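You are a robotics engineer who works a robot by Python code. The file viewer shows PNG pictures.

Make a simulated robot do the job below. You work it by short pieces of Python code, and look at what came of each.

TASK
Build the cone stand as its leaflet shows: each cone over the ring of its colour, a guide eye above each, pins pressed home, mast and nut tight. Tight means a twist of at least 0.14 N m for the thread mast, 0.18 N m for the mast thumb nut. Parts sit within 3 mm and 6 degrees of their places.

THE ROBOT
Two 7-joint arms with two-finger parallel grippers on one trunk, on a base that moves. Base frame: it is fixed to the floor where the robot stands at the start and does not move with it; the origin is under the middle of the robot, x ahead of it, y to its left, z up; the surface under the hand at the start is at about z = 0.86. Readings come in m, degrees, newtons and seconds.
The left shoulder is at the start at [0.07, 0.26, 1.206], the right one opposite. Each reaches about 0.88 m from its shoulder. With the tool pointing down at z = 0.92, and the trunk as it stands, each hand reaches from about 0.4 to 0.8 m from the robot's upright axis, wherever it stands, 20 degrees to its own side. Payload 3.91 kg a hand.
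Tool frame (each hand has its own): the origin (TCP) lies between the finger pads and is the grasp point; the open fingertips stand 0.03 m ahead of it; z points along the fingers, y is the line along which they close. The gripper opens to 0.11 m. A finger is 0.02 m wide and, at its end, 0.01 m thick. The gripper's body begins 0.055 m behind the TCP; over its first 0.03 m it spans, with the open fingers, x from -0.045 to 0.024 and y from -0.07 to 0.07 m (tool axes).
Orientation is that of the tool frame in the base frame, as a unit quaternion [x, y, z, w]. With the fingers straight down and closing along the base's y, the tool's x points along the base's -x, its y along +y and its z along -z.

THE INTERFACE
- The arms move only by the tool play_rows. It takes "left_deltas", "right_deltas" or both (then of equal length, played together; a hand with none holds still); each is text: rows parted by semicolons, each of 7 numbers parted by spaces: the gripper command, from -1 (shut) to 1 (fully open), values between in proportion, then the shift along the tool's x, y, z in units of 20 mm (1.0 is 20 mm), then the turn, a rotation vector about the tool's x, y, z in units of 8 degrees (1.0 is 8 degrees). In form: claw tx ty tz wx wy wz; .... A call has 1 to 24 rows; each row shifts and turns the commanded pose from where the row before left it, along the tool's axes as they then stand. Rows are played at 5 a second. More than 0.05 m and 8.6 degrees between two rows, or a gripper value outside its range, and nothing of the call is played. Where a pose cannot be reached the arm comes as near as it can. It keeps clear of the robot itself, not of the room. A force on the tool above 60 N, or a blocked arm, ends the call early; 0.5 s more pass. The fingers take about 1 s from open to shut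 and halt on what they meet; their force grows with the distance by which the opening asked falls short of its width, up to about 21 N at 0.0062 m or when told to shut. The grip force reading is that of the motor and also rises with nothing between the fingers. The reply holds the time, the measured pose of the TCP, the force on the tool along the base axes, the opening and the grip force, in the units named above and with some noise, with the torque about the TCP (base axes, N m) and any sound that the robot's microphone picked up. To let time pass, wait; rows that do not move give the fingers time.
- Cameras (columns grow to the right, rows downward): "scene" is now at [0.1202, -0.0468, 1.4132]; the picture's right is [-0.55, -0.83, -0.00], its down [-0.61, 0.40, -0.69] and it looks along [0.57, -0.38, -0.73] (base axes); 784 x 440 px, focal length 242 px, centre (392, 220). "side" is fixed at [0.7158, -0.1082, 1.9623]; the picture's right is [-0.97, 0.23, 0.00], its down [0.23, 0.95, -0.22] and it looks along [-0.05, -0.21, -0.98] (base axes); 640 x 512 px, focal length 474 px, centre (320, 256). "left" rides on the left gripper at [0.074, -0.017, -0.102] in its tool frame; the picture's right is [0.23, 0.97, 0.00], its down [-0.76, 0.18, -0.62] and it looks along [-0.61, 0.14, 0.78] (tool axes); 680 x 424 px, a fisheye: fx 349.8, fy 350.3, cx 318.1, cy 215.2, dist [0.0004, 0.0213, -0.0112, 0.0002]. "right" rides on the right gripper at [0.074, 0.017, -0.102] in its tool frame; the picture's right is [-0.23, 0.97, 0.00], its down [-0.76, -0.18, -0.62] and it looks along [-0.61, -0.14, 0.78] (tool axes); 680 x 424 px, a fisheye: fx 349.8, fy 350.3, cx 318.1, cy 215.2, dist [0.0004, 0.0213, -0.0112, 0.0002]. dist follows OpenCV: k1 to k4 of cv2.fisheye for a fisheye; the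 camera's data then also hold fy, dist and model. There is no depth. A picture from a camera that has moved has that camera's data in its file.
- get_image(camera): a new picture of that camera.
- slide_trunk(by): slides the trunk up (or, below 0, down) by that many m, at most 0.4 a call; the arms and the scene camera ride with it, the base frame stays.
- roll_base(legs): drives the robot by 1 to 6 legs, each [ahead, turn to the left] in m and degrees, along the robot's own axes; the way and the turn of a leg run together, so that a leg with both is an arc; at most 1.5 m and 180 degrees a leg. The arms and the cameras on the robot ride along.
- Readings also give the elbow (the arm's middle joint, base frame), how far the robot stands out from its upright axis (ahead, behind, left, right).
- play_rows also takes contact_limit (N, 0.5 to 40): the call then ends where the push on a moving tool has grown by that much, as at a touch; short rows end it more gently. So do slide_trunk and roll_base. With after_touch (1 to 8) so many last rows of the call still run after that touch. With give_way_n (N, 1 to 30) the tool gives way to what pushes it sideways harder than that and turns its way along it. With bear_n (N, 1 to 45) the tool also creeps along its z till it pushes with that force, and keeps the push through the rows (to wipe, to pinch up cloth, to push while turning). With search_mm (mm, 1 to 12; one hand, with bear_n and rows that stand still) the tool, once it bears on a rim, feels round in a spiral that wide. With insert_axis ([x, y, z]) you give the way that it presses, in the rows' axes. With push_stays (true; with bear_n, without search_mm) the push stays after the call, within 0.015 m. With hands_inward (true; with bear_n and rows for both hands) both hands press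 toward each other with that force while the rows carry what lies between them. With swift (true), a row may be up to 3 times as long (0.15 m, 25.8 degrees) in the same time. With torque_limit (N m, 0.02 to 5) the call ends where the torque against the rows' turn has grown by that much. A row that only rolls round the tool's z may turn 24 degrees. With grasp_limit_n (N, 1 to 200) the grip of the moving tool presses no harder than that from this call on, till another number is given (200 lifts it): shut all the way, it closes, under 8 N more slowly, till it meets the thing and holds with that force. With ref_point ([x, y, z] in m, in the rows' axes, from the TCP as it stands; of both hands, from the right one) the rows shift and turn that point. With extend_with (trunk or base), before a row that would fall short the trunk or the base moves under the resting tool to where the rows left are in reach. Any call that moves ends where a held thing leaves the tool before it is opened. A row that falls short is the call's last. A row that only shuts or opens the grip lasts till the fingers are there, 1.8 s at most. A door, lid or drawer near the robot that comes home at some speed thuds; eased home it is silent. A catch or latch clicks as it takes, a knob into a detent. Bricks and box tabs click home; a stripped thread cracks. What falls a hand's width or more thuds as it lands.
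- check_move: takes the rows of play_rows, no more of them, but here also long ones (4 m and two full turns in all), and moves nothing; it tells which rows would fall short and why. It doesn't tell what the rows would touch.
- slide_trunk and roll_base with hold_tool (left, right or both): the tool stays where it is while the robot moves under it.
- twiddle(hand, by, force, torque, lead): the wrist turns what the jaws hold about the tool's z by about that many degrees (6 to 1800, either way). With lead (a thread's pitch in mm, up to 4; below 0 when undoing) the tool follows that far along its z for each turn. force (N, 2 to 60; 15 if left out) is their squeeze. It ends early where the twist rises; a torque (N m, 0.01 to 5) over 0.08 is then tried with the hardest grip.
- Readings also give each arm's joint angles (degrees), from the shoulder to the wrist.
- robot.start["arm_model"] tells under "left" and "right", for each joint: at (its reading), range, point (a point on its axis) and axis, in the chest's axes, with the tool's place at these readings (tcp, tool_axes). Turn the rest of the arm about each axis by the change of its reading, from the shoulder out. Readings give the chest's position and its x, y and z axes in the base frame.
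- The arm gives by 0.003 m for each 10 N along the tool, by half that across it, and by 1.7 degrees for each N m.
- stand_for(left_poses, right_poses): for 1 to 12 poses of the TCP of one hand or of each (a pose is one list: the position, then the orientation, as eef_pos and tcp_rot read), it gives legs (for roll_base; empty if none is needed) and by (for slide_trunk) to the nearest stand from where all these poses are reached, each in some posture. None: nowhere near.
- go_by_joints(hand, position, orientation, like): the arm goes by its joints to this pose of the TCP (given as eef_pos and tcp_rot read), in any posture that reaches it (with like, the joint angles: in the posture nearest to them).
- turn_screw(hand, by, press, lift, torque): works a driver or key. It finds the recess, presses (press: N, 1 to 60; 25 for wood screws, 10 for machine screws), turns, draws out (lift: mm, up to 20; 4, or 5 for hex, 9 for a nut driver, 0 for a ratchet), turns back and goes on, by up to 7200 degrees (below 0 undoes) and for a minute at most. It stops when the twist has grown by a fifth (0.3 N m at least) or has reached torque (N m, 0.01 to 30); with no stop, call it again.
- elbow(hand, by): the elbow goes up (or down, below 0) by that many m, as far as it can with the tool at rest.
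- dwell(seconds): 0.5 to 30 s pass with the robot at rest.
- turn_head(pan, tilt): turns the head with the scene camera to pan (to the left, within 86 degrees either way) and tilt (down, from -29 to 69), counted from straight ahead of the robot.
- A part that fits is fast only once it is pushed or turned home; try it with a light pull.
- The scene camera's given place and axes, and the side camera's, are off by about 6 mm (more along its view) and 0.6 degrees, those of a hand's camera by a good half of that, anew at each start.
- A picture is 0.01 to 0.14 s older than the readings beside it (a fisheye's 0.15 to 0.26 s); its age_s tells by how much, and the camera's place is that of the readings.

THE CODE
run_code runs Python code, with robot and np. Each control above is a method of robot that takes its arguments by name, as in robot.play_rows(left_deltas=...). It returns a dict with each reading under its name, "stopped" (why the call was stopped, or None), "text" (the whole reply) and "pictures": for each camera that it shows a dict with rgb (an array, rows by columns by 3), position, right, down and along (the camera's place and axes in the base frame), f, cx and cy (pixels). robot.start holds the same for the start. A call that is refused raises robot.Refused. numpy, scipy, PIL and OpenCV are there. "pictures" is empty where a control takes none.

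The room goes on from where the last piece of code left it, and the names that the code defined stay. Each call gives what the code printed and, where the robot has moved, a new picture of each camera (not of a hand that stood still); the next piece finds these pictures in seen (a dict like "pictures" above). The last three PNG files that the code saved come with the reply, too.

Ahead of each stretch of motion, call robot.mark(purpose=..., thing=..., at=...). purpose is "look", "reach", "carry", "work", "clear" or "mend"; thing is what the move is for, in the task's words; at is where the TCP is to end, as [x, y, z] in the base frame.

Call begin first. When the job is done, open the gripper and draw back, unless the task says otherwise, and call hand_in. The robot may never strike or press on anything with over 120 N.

Request:
begin()

```text
The code runs in /workdir/runs/start0.
time_s: 0.0
left_eef_pos: [0.3138, -0.0444, 1.1273]
left_tcp_rot: [0.0, 1.0, 0.0, 0.0]
left_wrist_force: [-0.6, 0.6, -0.1]
left_torque: [0.02, 0.01, 0.02]
left_opening: 0.1102
left_grip_force: 0.1
left_joint angles: [132.1, -5.3, -92.5, 117.4, -62.0, 33.3, -139.6]
left_elbow: [0.3506, 0.1931, 1.4556]
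right_eef_pos: [0.3222, -0.4638, 1.1089]
right_tcp_rot: [0.0, 1.0, 0.0, 0.0]
right_wrist_force: [-0.4, 0.0, -0.5]
right_torque: [-0.02, 0.01, 0.01]
right_opening: 0.1101
right_grip_force: 0.0
right_joint angles: [-1.4, 123.9, 9.8, 133.1, -70.2, 29.1, 141.7]
right_elbow: [0.1077, -0.5719, 1.4216]
trunk travel left (down, up): [-0.716, 0.224]
robot x, y, heading: [-0.0007, -0.0011, 0.2]
stands out: [0.43, 0.284, 0.323, 0.656]
chest position: [0.0003, 0.0004, 1.2056]
chest axes: [[1.0, 0.0, -0.0001], [0.0, 1.0, 0.0002], [0.0001, -0.0002, 1.0]]
head pan, tilt: [-33.5, 46.6]
at 0 s; pictures: scene, right, left, side
```

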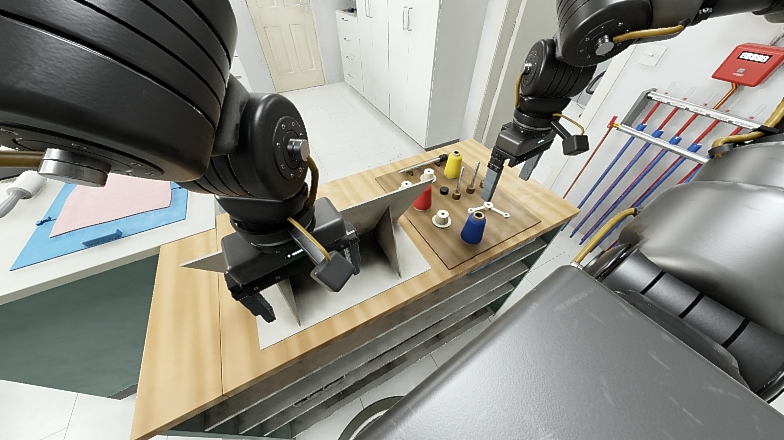

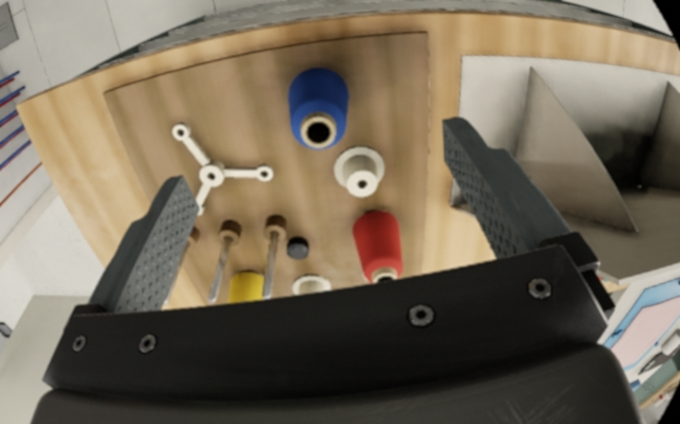

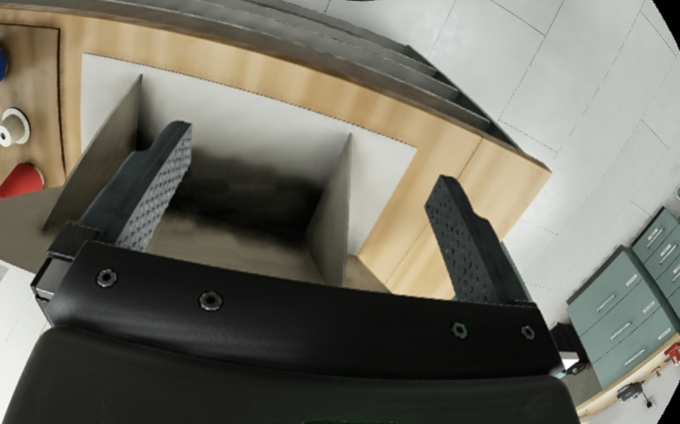

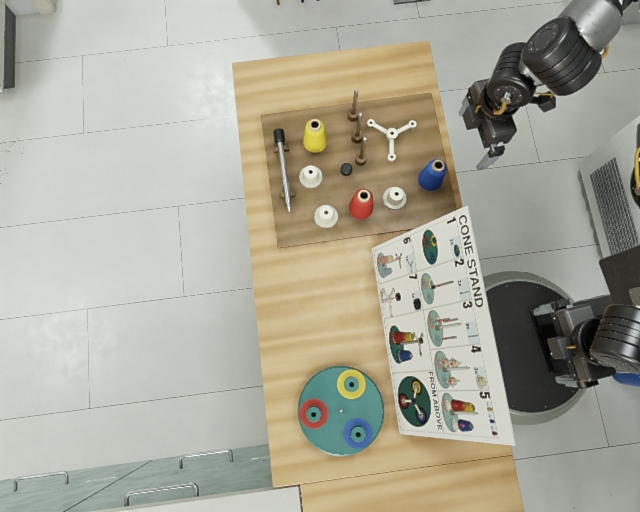

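```python
import numpy as np, cv2
from PIL import Image
print(robot.start.keys())
for k,v in robot.start['pictures'].items():
    print(k,{a:(b if a!='rgb' else b.shape) for a,b in v.items()})
print(robot.start['arm_model'])
def crop(p,x0,y0,x1,y1,s,name,rot=0):
    im=p['rgb'] if isinstance(p,dict) else p
    c=cv2.resize(np.ascontiguousarray(im[y0:y1,x0:x1]),None,fx=s,fy=s,interpolation=cv2.INTER_CUBIC)
    if rot: c=np.ascontiguousarray(np.rot90(c,rot))
    Image.fromarray(np.clip(c,0,255).astype(np.uint8)).save(name)
S=robot.start['pictures']['side']
crop(S,360,195,525,455,6,'a.png',1)
crop(S,250,80,470,255,5,'b.png')
crop(robot.start['pictures']['scene'],360,130,560,280,6,'c.png')
```

```text
dict_keys(['stopped', 'text', 'time_s', 'left_eef_pos', 'left_tcp_rot', 'left_wrist_force', 'left_torque', 'left_opening', 'left_grip_force', 'left_joint angles', 'left_elbow', 'right_eef_pos', 'right_tcp_rot', 'right_wrist_force', 'right_torque', 'right_opening', 'right_grip_force', 'right_joint angles', 'right_elbow', 'trunk travel left (down, up)', 'robot x, y, heading', 'stands out', 'chest position', 'chest axes', 'head pan, tilt', 'pictures', 'arm_model'])
scene {'position': array([ 0.1202, -0.0468,  1.4132]), 'right': array([-5.523e-01, -8.336e-01, -1.000e-04]), 'down': array([-0.6058,  0.4015, -0.6868]), 'along': array([ 0.5726, -0.3793, -0.7268]), 'f': 242.5, 'cx': 392.0, 'cy': 220.0, 'age_s': 0.043, 'rgb': (440, 784, 3)}
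right {'position': array([ 0.2486, -0.4475,  1.2108]), 'right': array([2.280e-01, 9.736e-01, 1.000e-04]), 'down': array([ 0.761 , -0.1781,  0.6238]), 'along': array([ 0.6075, -0.1422, -0.7815]), 'f': 349.8, 'cx': 318.1, 'cy': 215.2, 'fy': 350.3, 'dist': array([ 0.0004,  0.0213, -0.0112,  0.0002]), 'model': 'fisheye', 'age_s': 0.181, 'rgb': (424, 680, 3)}
left {'position': array([ 0.2388, -0.0616,  1.2295]), 'right': array([-0.2268,  0.9739,  0.0012]), 'down': array([0.7617, 0.1766, 0.6235]), 'along': array([ 0.6069,  0.1423, -0.7819]), 'f': 349.8, 'cx': 318.1, 'cy': 215.2, 'fy': 350.3, 'dist': array([ 0.0004,  0.0213, -0.0112,  0.0002]), 'model': 'fisheye', 'age_s': 0.217, 'rgb': (424, 680, 3)}
side {'position': array([ 0.7158, -0.1082,  1.9623]), 'right': array([-0.9725,  0.2328,  0.    ]), 'down': array([ 0.2273,  0.9496, -0.2159]), 'along': array([-0.0503, -0.21  , -0.9764]), 'f': 474.1, 'cx': 320.0, 'cy': 256.0, 'age_s': 0.045, 'rgb': (512, 640, 3)}
{'left': {'at': [132.13, -5.35, -92.53, 117.43, -62.02, 33.31, -139.64], 'range': [[-66.0, 170.0], [-23.0, 147.0], [-147.0, 147.0], [2.0, 144.0], [-84.0, 84.0], [-115.0, 115.0], [-172.0, 172.0]], 'point': [[0.0699, 0.1881, 0.0], [0.0699, 0.2604, 0.0], [0.1537, 0.2499, 0.0759], [0.348, 0.1944, 0.2499], [0.2807, -0.0173, 0.1759], [0.3132, -0.0449, 0.1112], [0.3132, -0.0449, 0.0562]], 'axis': [[0.0, -1.0, 0.0002], [-0.671, 0.0002, 0.7415], [-0.7383, 0.093, -0.6681], [0.6733, 0.0437, -0.738], [-0.6371, 0.5407, -0.5493], [0.6471, 0.7624, -0.0001], [-0.0001, 0.0002, 1.0]], 'slides': [False, False, False, False, False, False, False], 'tcp': [0.3132, -0.0449, -0.0788], 'tool_axes': [[-1.0, -0.0006, -0.0001], [-0.0006, 1.0, -0.0002], [0.0001, -0.0002, -1.0]]}, 'right': {'at': [-1.4, 123.87, 9.82, 133.13, -70.24, 29.14, 141.74], 'range':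 [[-66.0, 170.0], [-23.0, 147.0], [-147.0, 147.0], [2.0, 144.0], [-84.0, 84.0], [-115.0, 115.0], [-172.0, 172.0]], 'point': [[0.0699, -0.1875, 0.0001], [0.0699, -0.2599, 0.0001], [0.0714, -0.3541, 0.0634], [0.1057, -0.571, 0.2147], [0.2922, -0.44, 0.1613], [0.3218, -0.4634, 0.0936], [0.3218, -0.4634, 0.0386]], 'axis': [[0.0, -1.0, 0.0002], [-0.9997, 0.0, 0.0244], [0.0136, -0.8301, 0.5574], [-0.1505, 0.5494, 0.8219], [0.6857, -0.5408, 0.4871], [0.6193, 0.7851, -0.0001], [0.0001, -0.0002, -1.0]], 'slides': [False, False, False, False, False, False, False], 'tcp': [0.3218, -0.4634, -0.0964], 'tool_axes': [[-1.0, 0.0001, -0.0001], [0.0001, 1.0, -0.0002], [0.0001, -0.0002, -1.0]]}}
at 0 s; pictures: a.png, b.png, c.png
```

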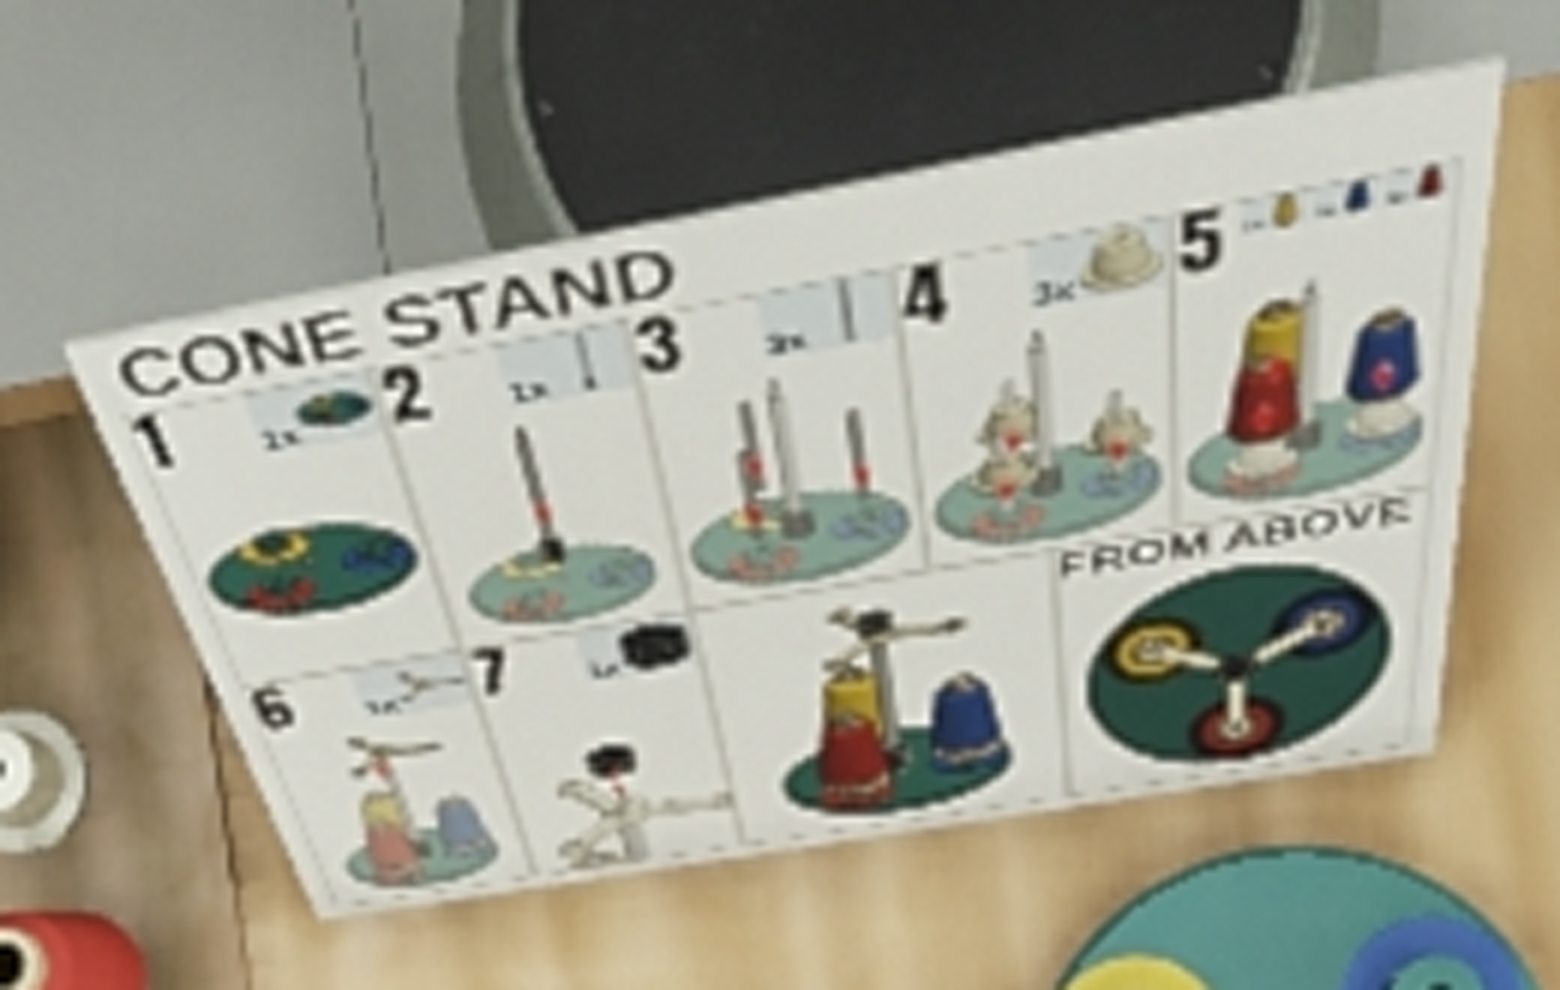

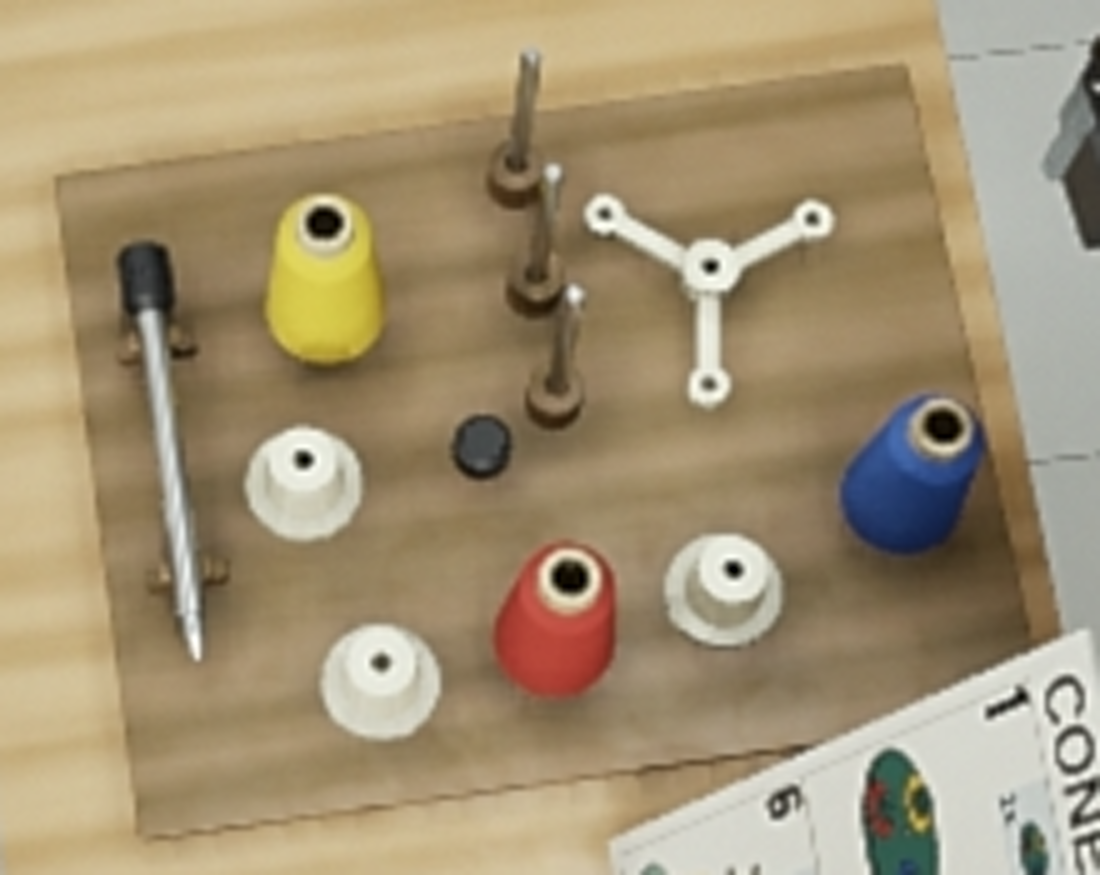

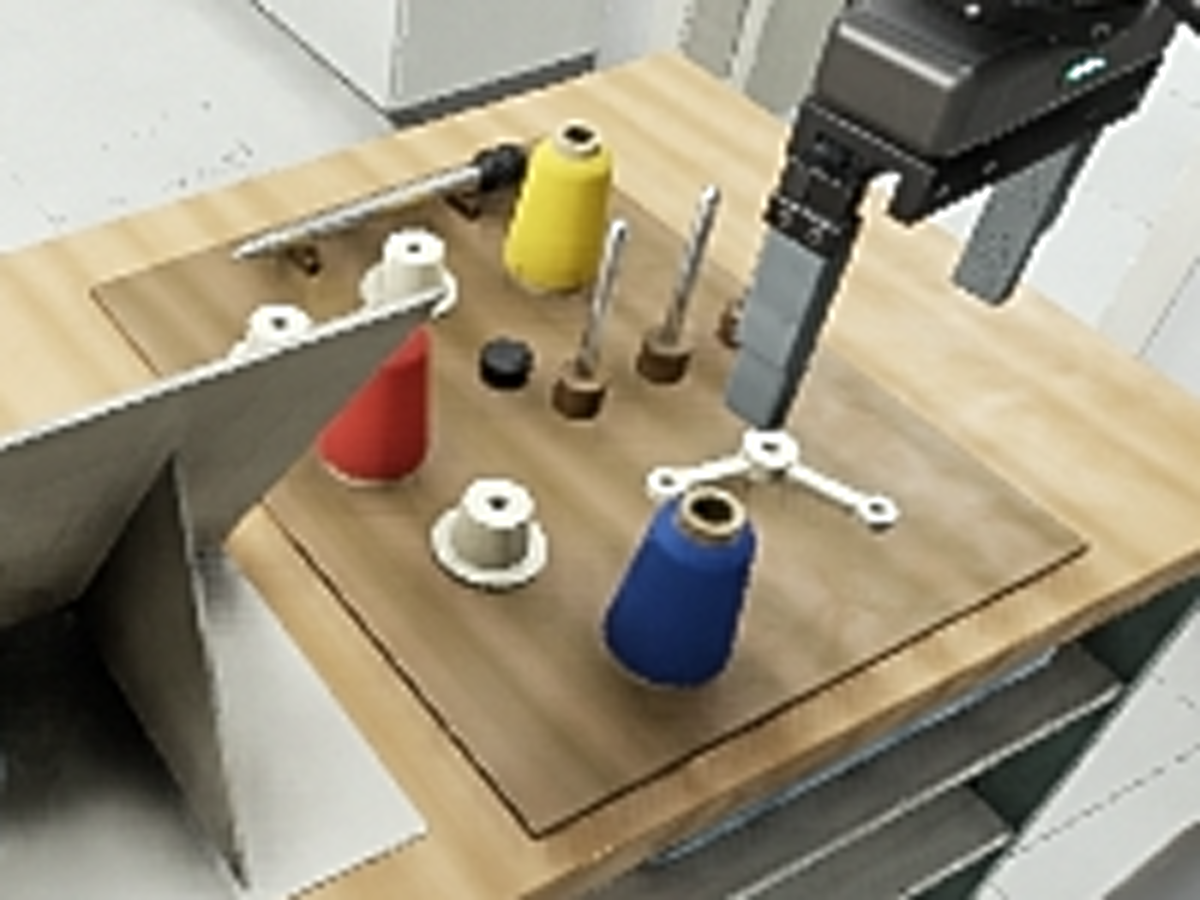

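```python
from scipy.spatial.transform import Rotation as Rot
from scipy.optimize import least_squares
import time
def ray(p,u,v):
    fx=p['f']; fy=p.get('fy',fx)
    x=(u-p['cx'])/fx; y=(v-p['cy'])/fy
    if p.get('model')=='fisheye':
        td=np.hypot(x,y); k=p['dist']; t=td
        for _ in range(20):
            f=t*(1+k[0]*t**2+k[1]*t**4+k[2]*t**6+k[3]*t**8)-td
            df=1+3*k[0]*t**2+5*k[1]*t**4+7*k[2]*t**6+9*k[3]*t**8
            t-=f/df
        s=np.sin(t)/td if td>1e-9 else 1
        d=np.array([x*s,y*s,np.cos(t)])
    else:
        d=np.array([x,y,1.]); d/=np.linalg.norm(d)
    w=d[0]*np.array(p['right'])+d[1]*np.array(p['down'])+d[2]*np.array(p['along'])
    return np.array(p['position'],float),w/np.linalg.norm(w)
def proj(p,X):
    X=np.atleast_2d(np.array(X,float))-np.array(p['position'])
    x=X@np.array(p['right']);y=X@np.array(p['down']);z=X@np.array(p['along'])
    fx=p['f']; fy=p.get('fy',fx)
    if p.get('model')=='fisheye':
        r=np.hypot(x,y); t=np.arctan2(r,z);k=p['dist']
        td=t*(1+k[0]*t**2+k[1]*t**4+k[2]*t**6+k[3]*t**8)
        s=td/np.maximum(r,1e-12)
        o=np.stack([p['cx']+fx*x*s,p['cy']+fy*y*s],1)
    else:
        o=np.stack([p['cx']+fx*x/z,p['cy']+fy*y/z],1)
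    return o if len(o)>1 else o[0]
def onz(p,u,v,z):
    o,d=ray(p,u,v); return o+d*(z-o[2])/d[2]
def tri(obs):
    A=np.zeros((3,3));b=np.zeros(3);rs=[]
    for p,u,v in obs:
        o,d=ray(p,u,v);M=np.eye(3)-np.outer(d,d);A+=M;b+=M@o;rs.append((o,M))
    X=np.linalg.solve(A,b)
    return X,[round(float(np.linalg.norm(M@(X-o)))*1000,1) for o,M in rs]
r=robot.get_image(camera='side'); print(r.keys()); print(r['text'])
def grab(cam,n=6):
    ims=[];ps=[]
    for i in range(n):
        r=robot.get_image(camera=cam); p=r['pictures'][cam]; ims.append(p['rgb'].astype(np.float32)); ps.append(p)
    q=dict(p); q['rgb']=np.mean(ims,0)
    for k in ['position','right','down','along']: q[k]=np.mean([a[k] for a in ps],0)
    return q
t=time.time()
S0=grab('side',8); C0=grab('scene',4); R0=grab('right',4); L0=grab('left',2)
print(time.time()-t)
np.set_printoptions(precision=4,suppress=True)
crop(S0,285,355,395,465,9,'a.png')
crop(S0,260,115,310,225,10,'b.png',1)
crop(R0,140,50,440,310,4,'c.png')
```

```text
dict_keys(['stopped', 'text', 'taken', 'pictures'])
taken
10.871590852737427
at 0 s; pictures: a.png, b.png, c.png
```

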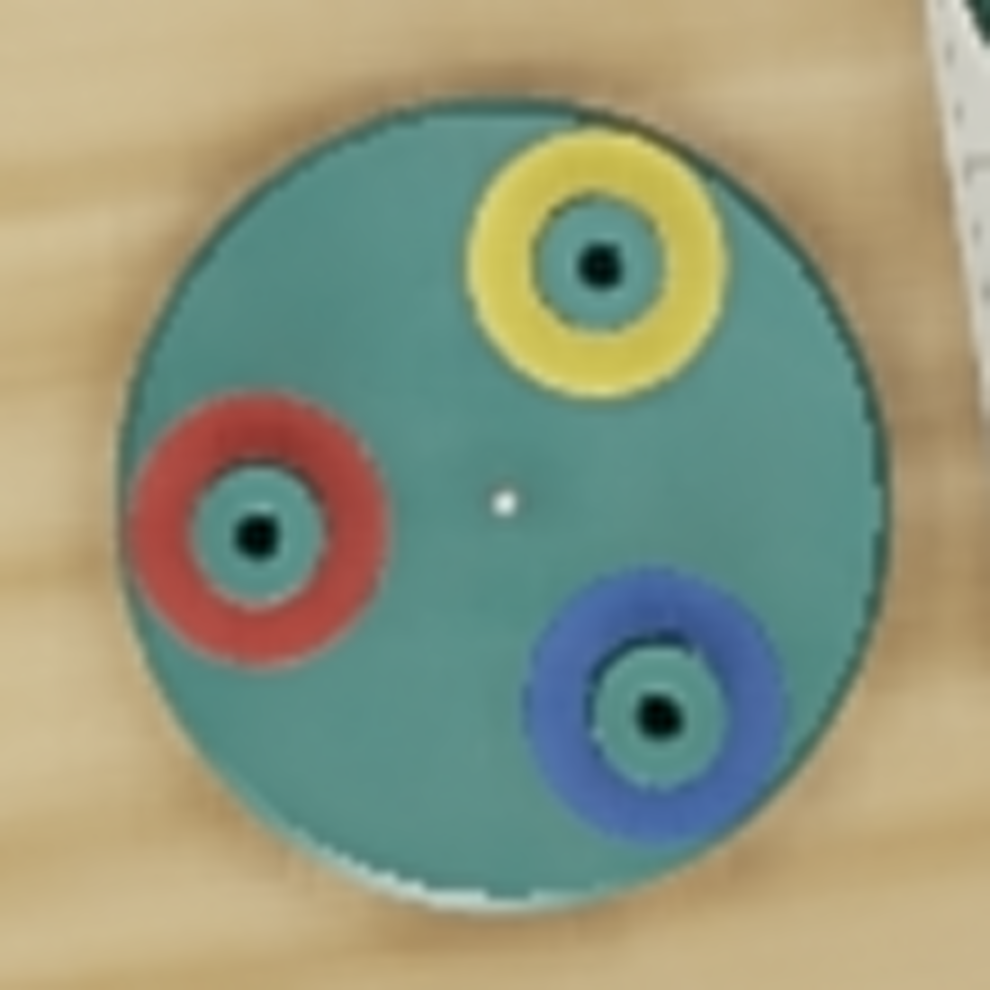

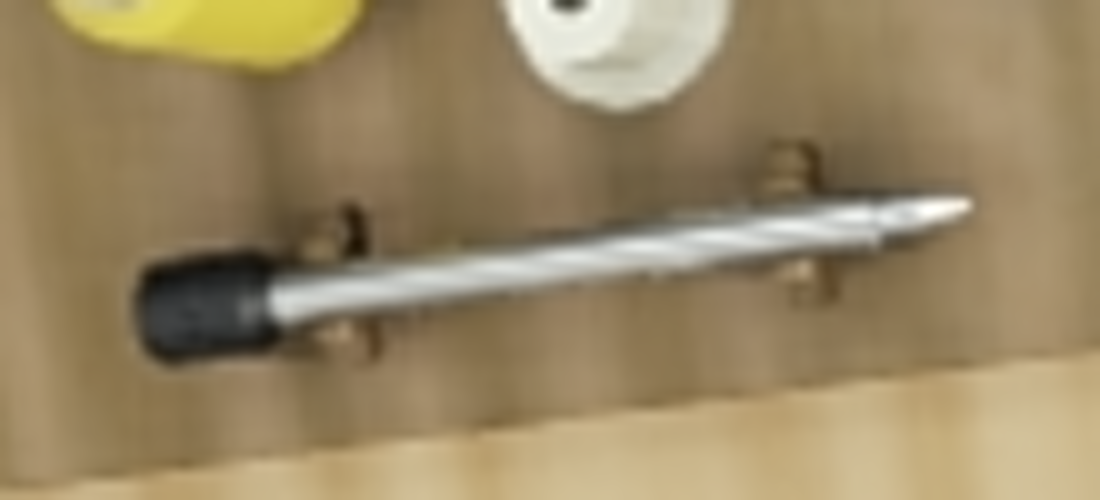

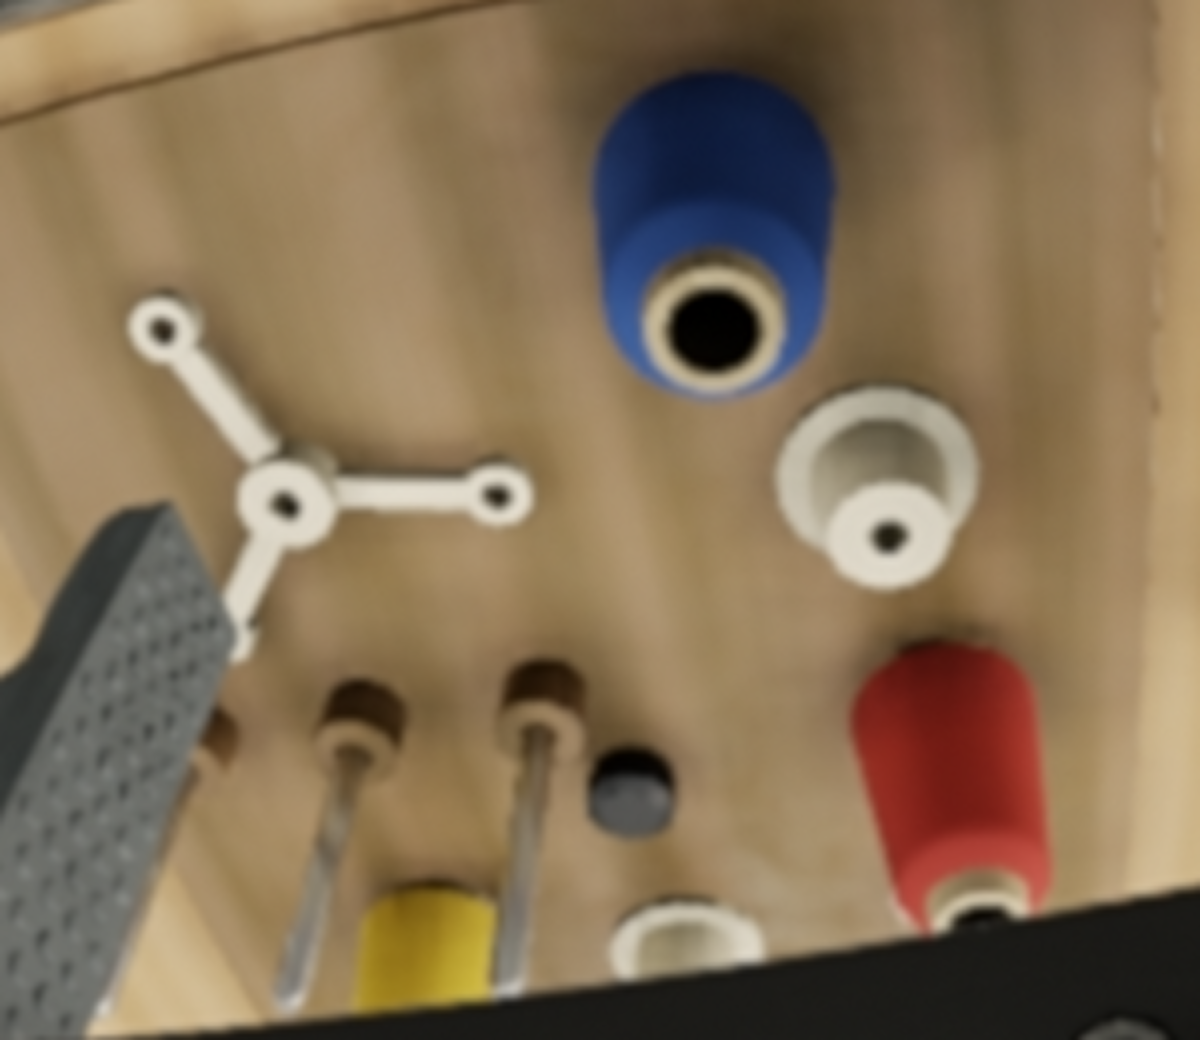

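```python
def sd(X,Y): return (S0,250+X/5,80+Y/5)
def sc(X,Y): return (C0,360+X/6,130+Y/6)
def rr(X,Y): return (R0,140+X/4,50+Y/4)
F={
'blue_top':[sd(941,425),sc(713,509),rr(714,329)],
'yel_top':[sd(324,221),sc(577,133)],
'red_top':[sd(569,578),rr(980,924)],
'holdA':[sd(733,569),sc(498,502),rr(888,537)],
'holdB':[sd(303,459),sc(414,247)],
'holdC':[sd(381,662),sc(279,323)],
'hub':[sd(710,266),sc(769,447),rr(285,504)],
'eye1':[sd(708,384),sc(665,481),rr(497,495)],
'eye2':[sd(813,218),sc(879,508),rr(162,329)],
'pin1top':[sd(574,294),sc(619,225)],
'pin2top':[sd(553,173),sc(711,191),rr(290,1000)],
'nut':[sd(482,444),sc(507,354),rr(632,803)],
'masttip':[sd(197,661),sc(233,255)],
'mastneck':[sd(150,311),sc(478,175)],
'matc1':[sd(906,63),sc(1087,545)],
'matc2':[sd(140,836),sc(92,290)],
}
for k,v in F.items(): print(k,*tri(v))
def sl(X,Y): # from rotated crop
    return (S0,360+(990-Y)/6,195+X/6)
print('leaf TL',tri([sl(66,342),(C0,434.5,178)]))
print('leaf TR',tri([sl(1505,55),(C0,179,264.5)]))
for k in [(322,918),(1435,752)]: print('leaf bottom',onz(*sl(*k),0.862))
def sb(X,Y): return (S0,285+X/9,355+Y/9)
for n,k in dict(stud=(504,502),y=(600,266),r=(258,537),b=(659,716),e1=(118,502),e2=(890,502)).items(): print(n,onz(*sb(*k),0.88))
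for k in [(233,63),(430,41),(273,487),(512,457),(300,487)]: print('table',onz(S0,*k,0.86))
crop(C0,150,150,460,370,4,'a.png')
crop(S0,360,195,525,455,6,'b.png',1)
```

```text
blue_top [ 0.3585 -0.4687  0.9716] [6.0, 2.8, 4.1]
yel_top [ 0.6041 -0.6219  0.979 ] [2.4, 2.4]
red_top [ 0.5395 -0.4376  0.9676] [4.9, 4.9]
holdA [ 0.4528 -0.4442  0.9107] [6.3, 2.7, 4.4]
holdB [ 0.6348 -0.5382  0.9171] [3.1, 3.1]
holdC [ 0.6227 -0.4333  0.9154] [3.1, 3.1]
hub [ 0.416  -0.6023  0.8946] [5.8, 2.4, 4.6]
eye1 [ 0.4322 -0.5461  0.8866] [6.0, 2.6, 4.8]
eye2 [ 0.3579 -0.6167  0.8911] [5.8, 2.4, 3.8]
pin1top [ 0.5074 -0.5514  1.0001] [2.6, 2.6]
pin2top [ 0.5014 -0.6145  0.9973] [4.9, 3.2, 4.4]
nut [ 0.548  -0.5393  0.8933] [6.5, 3.7, 4.5]
masttip [ 0.7049 -0.459   0.9008] [3.8, 3.8]
mastneck [ 0.6881 -0.6362  0.902 ] [3.3, 3.3]
matc1 [ 0.288  -0.6864  0.8865] [2.9, 2.9]
matc2 [ 0.7502 -0.3883  0.8766] [3.0, 3.0]
leaf TL (array([ 0.3865, -0.3165,  1.1347]), [2.4, 2.4])
leaf TR (array([0.4341, 0.0974, 1.1308]), [2.7, 2.7])
leaf bottom [ 0.5343 -0.3334  0.862 ]
leaf bottom [0.5823 0.0853 0.862 ]
stud [0.696  0.0059 0.88  ]
y [ 0.6597 -0.0423  0.88  ]
r [ 0.7558 -0.0001  0.88  ]
b [0.6717 0.0621 0.88  ]
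e1 [ 0.7869 -0.0159  0.88  ]
e2 [0.605  0.0276 0.88  ]
table [ 0.76   -0.9013  0.86  ]
table [ 0.2402 -0.8443  0.86  ]
table [0.8757 0.1258 0.86  ]
table [0.3568 0.1879 0.86  ]
table [0.8192 0.1393 0.86  ]
at 0 s; pictures: a.png, b.png
```

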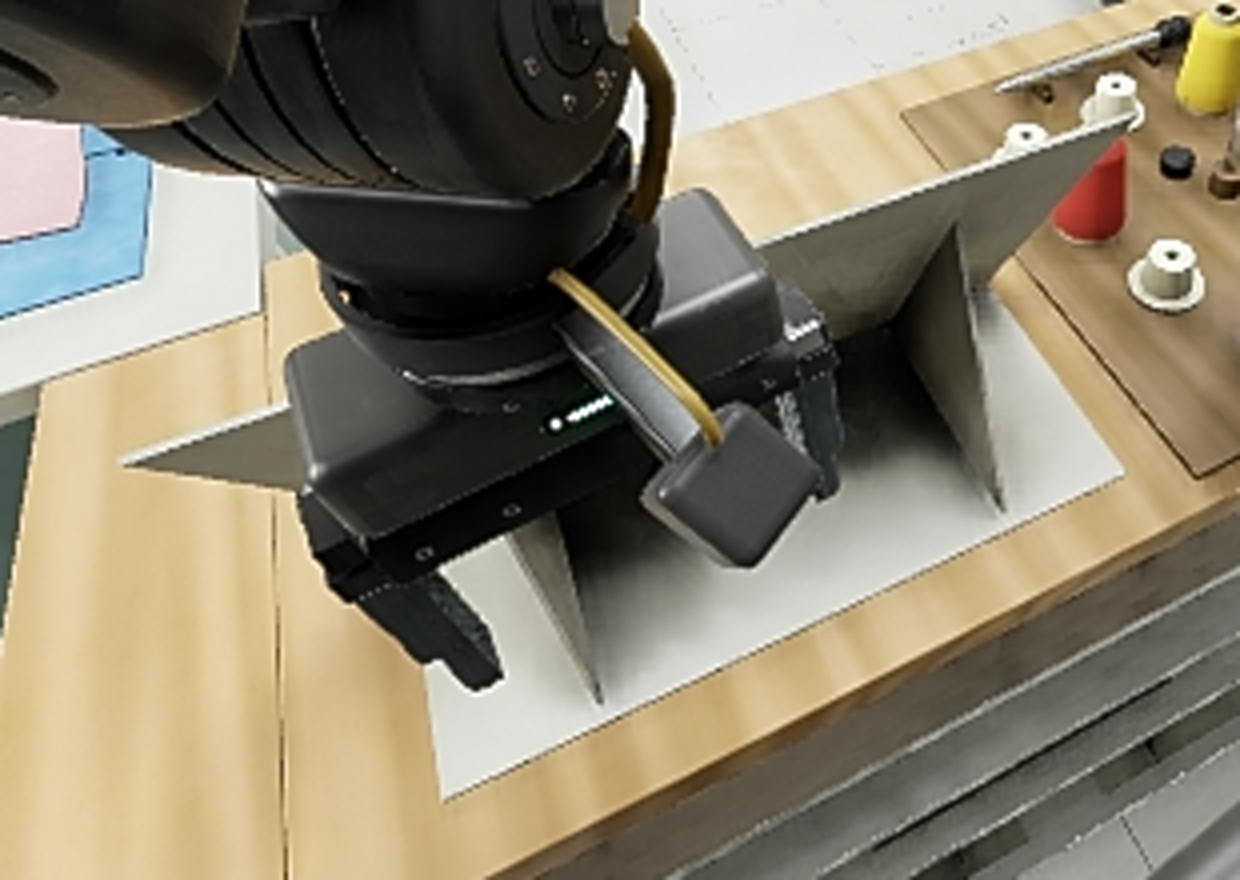

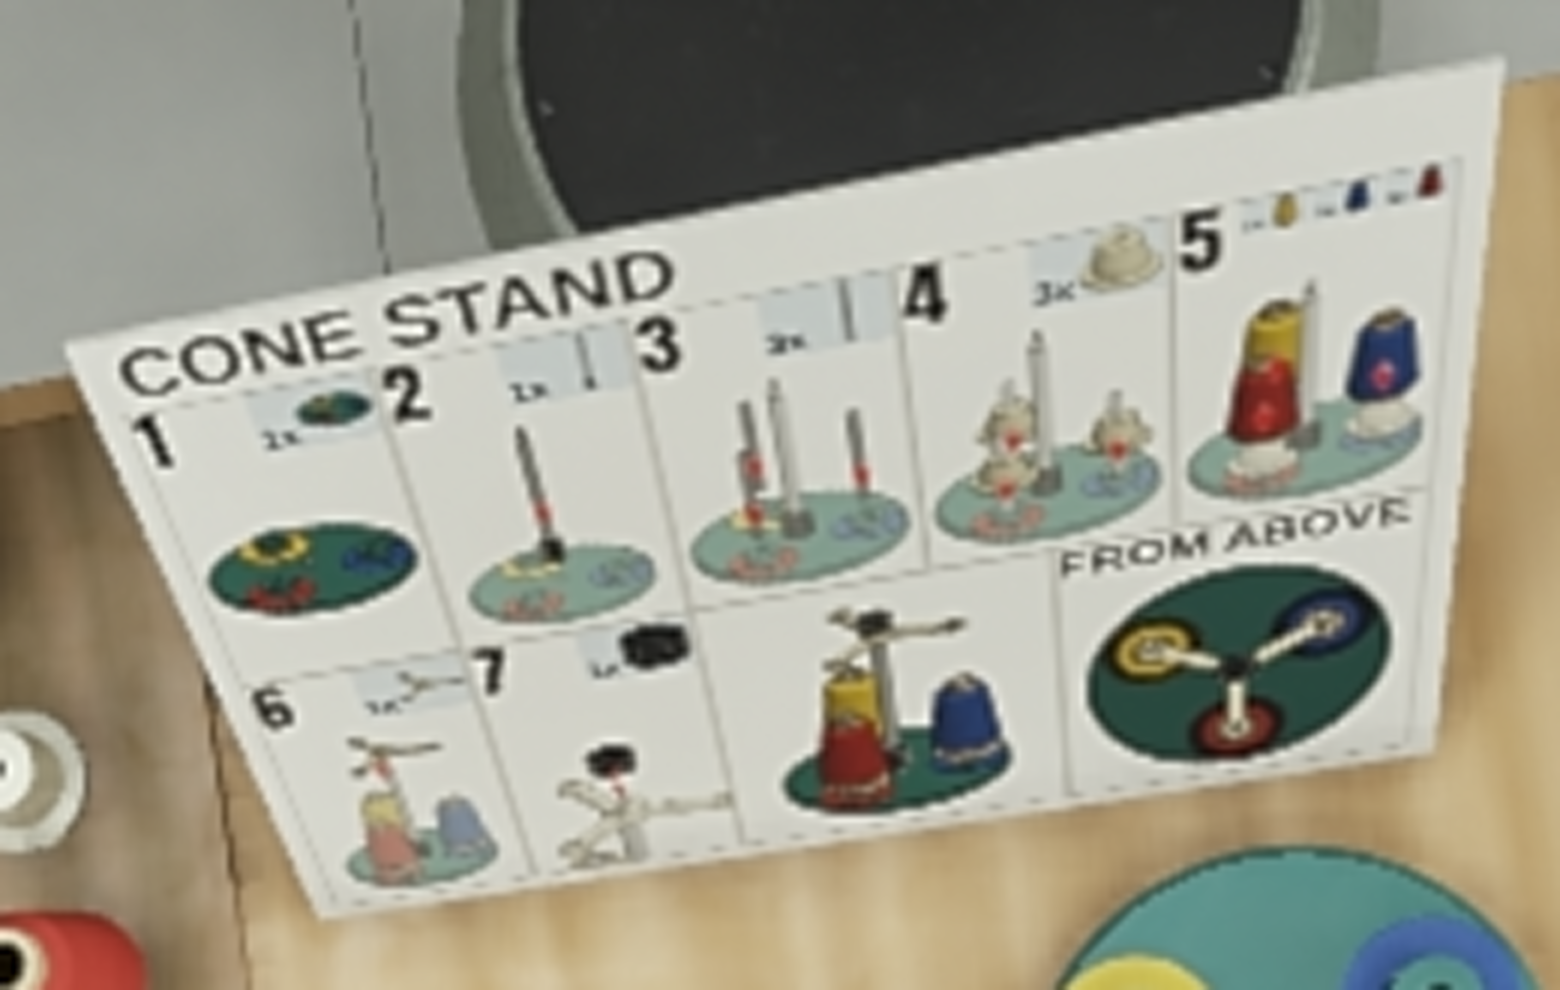

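```python
AM=robot.start['arm_model']
def fk(h,q,full=False):
    m=AM[h]; R=np.eye(3); t=np.zeros(3); P=[];A=[]
    for i in range(7):
        p=np.array(m['point'][i]); a=np.array(m['axis'][i]); a=a/np.linalg.norm(a)
        P.append(R@p+t);A.append(R@a)
        Ri=cv2.Rodrigues(a*np.radians(q[i]-m['at'][i]))[0]
        t=R@(p-Ri@p)+t; R=R@Ri
    tcp=R@np.array(m['tcp'])+t; Rt=R@np.array(m['tool_axes']).T
    return (tcp,Rt,np.array(P),np.array(A)) if full else (tcp,Rt)
for e in [2,10,20,30,45,60,90,120,144]:
    q=[0,0,0,e,0,0,0]; tcp,Rt,P,A=fk('right',q,True); print(e,np.linalg.norm(P[5]-P[1]),P[3],P[5],tcp)
print(fk('right',[0]*7,True)); print(fk('left',[0]*7,True))
# floor map from the scene and side cameras
def ortho(p,z,x0,x1,y0,y1,res):
    xs=np.arange(x1,x0,-res);ys=np.arange(y1,y0,-res)
    XX,YY=np.meshgrid(xs,ys,indexing='ij');W=np.stack([XX.ravel(),YY.ravel(),np.full(XX.size,z)],1)
    uv=proj(p,W)-0.5; bad=((W-p['position'])@p['along'])<0.02; uv[bad]=-10
    im=cv2.remap(p['rgb'].astype(np.float32),uv[:,0].reshape(XX.shape).astype(np.float32),uv[:,1].reshape(XX.shape).astype(np.float32),cv2.INTER_CUBIC)
    return np.clip(im,0,255).astype(np.uint8)
def gridim(im,x0,x1,y0,y1,res,st):
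    im=im.copy()
    for x in np.arange(np.ceil(x0/st)*st,x1,st):
        r=int(round((x1-x)/res)); cv2.line(im,(0,r),(im.shape[1],r),(255,0,255),1); cv2.putText(im,'%.2f'%x,(2,r-2),0,0.45,(255,0,0),1)
    for y in np.arange(np.ceil(y0/st)*st,y1,st):
        c=int(round((y1-y)/res)); cv2.line(im,(c,0),(c,im.shape[0]),(255,0,255),1); cv2.putText(im,'%.2f'%y,(c+2,12),0,0.45,(255,0,0),1)
    return im
b=(-0.8,2.6,-2.4,0.8,0.004)
Image.fromarray(np.hstack([gridim(ortho(C0,0,*b),*b,0.4),gridim(ortho(S0,0,*b),*b,0.4)])).save('a.png')
crop(C0,400,0,784,330,3,'b.png')
```

```text
2 0.6888601501288614 [ 0.1009 -0.2601 -0.3783] [ 0.0808 -0.2602 -0.6887] [ 0.0874 -0.2602 -0.8786]
10 0.6906949818755039 [ 0.1009 -0.2601 -0.3783] [ 0.1241 -0.2602 -0.6885] [ 0.1571 -0.2602 -0.8756]
20 0.6883036859312118 [ 0.1009 -0.2601 -0.3783] [ 0.1777 -0.2601 -0.6797] [ 0.2426 -0.2602 -0.8583]
30 0.6807264164322477 [ 0.1009 -0.2601 -0.3783] [ 0.2288 -0.2601 -0.6618] [ 0.3238 -0.2602 -0.8264]
45 0.6597779129239567 [ 0.1009 -0.2601 -0.3783] [ 0.2979 -0.2601 -0.619 ] [ 0.4322 -0.2601 -0.7534]
60 0.6276747985634886 [ 0.1009 -0.2601 -0.3783] [ 0.3535 -0.2601 -0.5599] [ 0.518  -0.2601 -0.6549]
90 0.5324863756812981 [ 0.1009 -0.2601 -0.3783] [ 0.4104 -0.2601 -0.4093] [ 0.6004 -0.26   -0.4093]
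120 0.402091276073354 [ 0.1009 -0.2601 -0.3783] [ 0.3845 -0.26   -0.2503] [ 0.549  -0.2599 -0.1553]
144 0.2793274951442752 [ 0.1009 -0.2601 -0.3783] [ 0.3079 -0.26   -0.1461] [ 0.4196 -0.2599  0.0076]
(array([ 0.0699, -0.2602, -0.8778]), array([[-1.    , -0.0001,  0.    ],
       [-0.0001,  1.    , -0.0003],
       [-0.    , -0.0003, -1.    ]]), array([[ 0.0699, -0.1875,  0.0001],
       [ 0.0699, -0.2599,  0.0001],
       [ 0.0699, -0.26  , -0.1134],
       [ 0.1009, -0.2601, -0.3783],
       [ 0.0699, -0.2602, -0.6103],
       [ 0.0699, -0.2602, -0.6878],
       [ 0.0699, -0.2602, -0.7428]]), array([[ 0.    , -1.    ,  0.0002],
       [-1.    , -0.    , -0.    ],
       [ 0.    , -0.0003, -1.    ],
       [ 0.0001, -1.    ,  0.0003],
       [-1.    , -0.0001, -0.    ],
       [ 0.0001, -1.    ,  0.0003],
       [ 0.    , -0.0003, -1.    ]]))
(array([ 0.0701,  0.2603, -0.878 ]), array([[-1.    , -0.    ,  0.0001],
       [-0.    ,  1.    , -0.0002],
       [-0.0001, -0.0002, -1.    ]]), array([[ 0.0699,  0.1881,  0.    ],
       [ 0.0699,  0.2604, -0.    ],
       [ 0.07  ,  0.2604, -0.1136],
       [ 0.1011,  0.2604, -0.3784],
       [ 0.0702,  0.2604, -0.6105],
       [ 0.0701,  0.2604, -0.688 ],
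       [ 0.0701,  0.2603, -0.743 ]]), array([[ 0.    , -1.    ,  0.0002],
       [ 1.    ,  0.0001,  0.0002],
       [-0.0002,  0.0001,  1.    ],
       [ 0.0001, -1.    ,  0.0001],
       [ 1.    ,  0.0001,  0.0001],
       [ 0.0001, -1.    ,  0.0002],
       [-0.0001,  0.0002,  1.    ]]))
at 0 s; pictures: a.png, b.png
```

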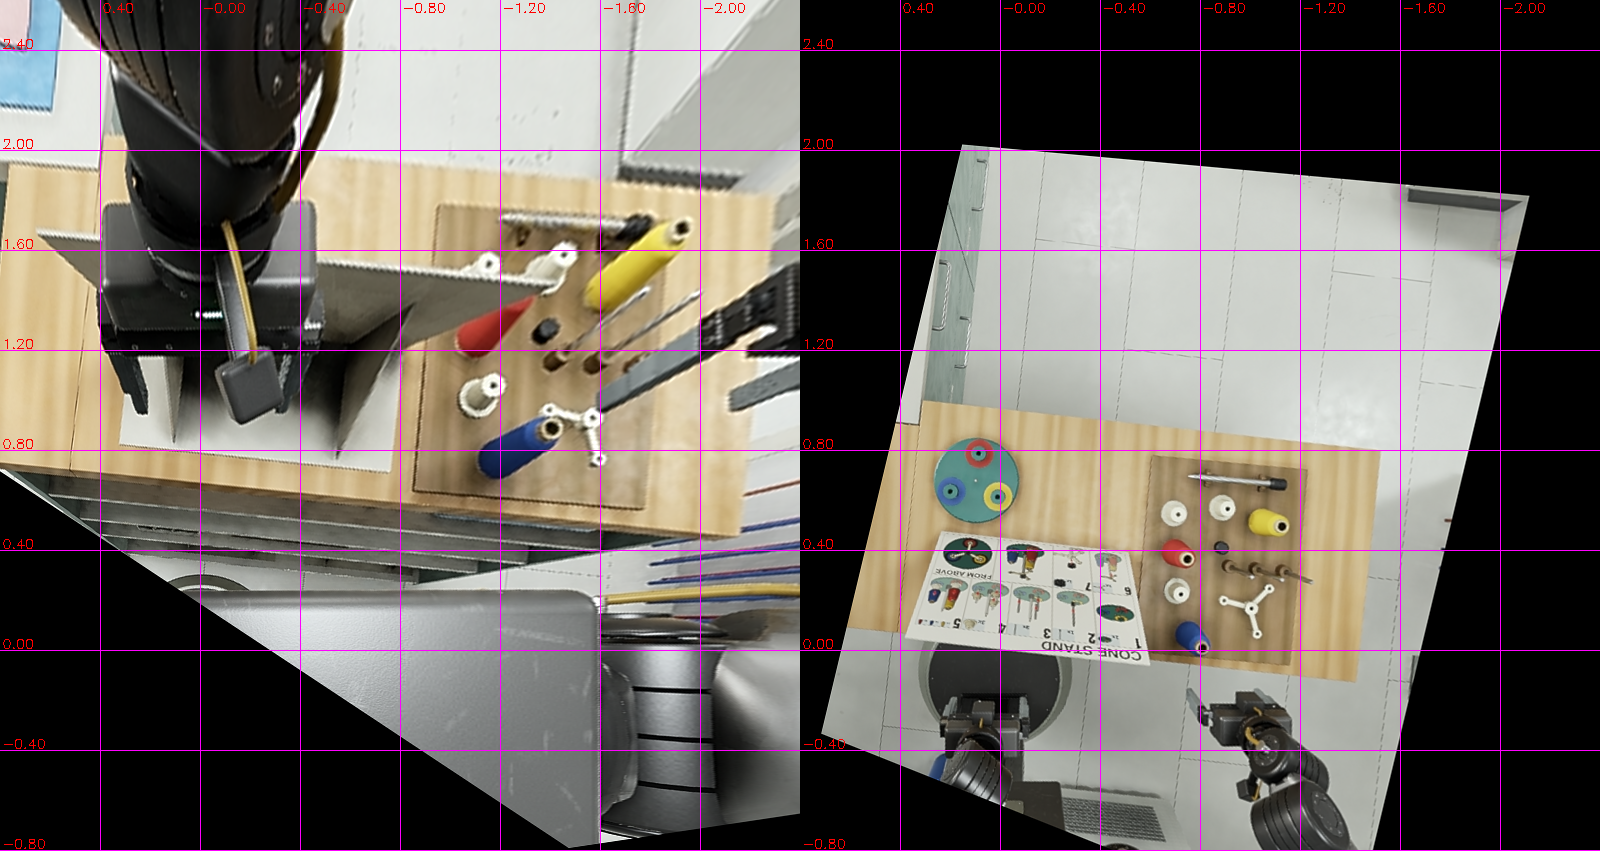

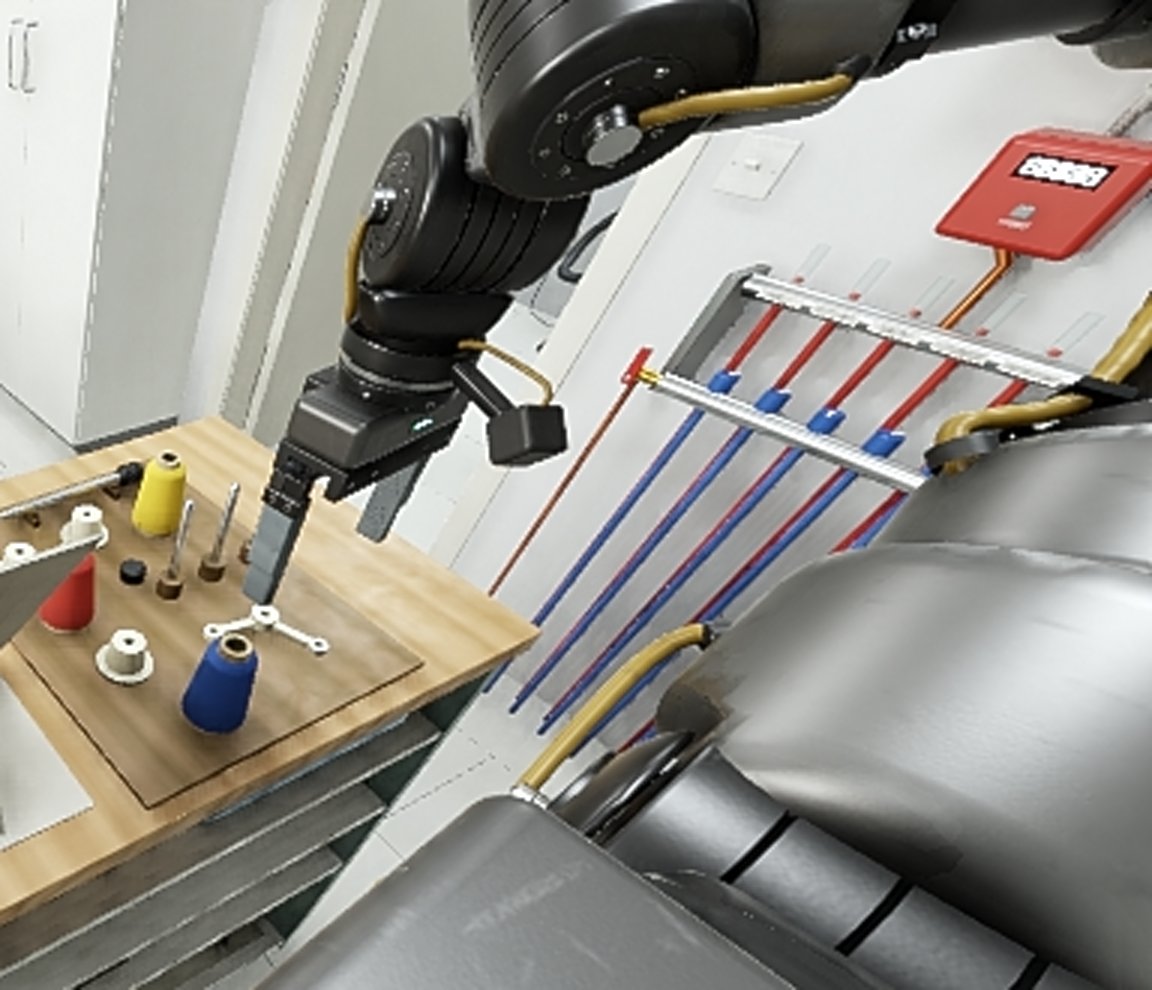

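```python
crop(S0,440,0,640,512,3,'a.png',1)
crop(S0,0,0,640,120,2.5,'b.png')
crop(C0,0,100,260,440,3,'c.png')
D=[0,1,0,0]
for kw in [dict(right_poses=[[0.756,0,0.95]+D,[0.672,0.062,0.92]+D,[0.696,0.006,1.1]+D,[0.697,-0.55,0.92]+D,[0.36,-0.47,0.95]+D,[0.416,-0.6,0.9]+D]),
           dict(right_poses=[[0.696,0.006,1.1]+D],left_poses=[[0.72,0.07,0.92]+D])]:
    r=robot.stand_for(**kw); print(r['text'])
```

```text
legs: [[0.0, 30.0]]
by: 0.0
legs: None
by: None
at 0 s; pictures: scene, side, a.png, b.png, c.png
```

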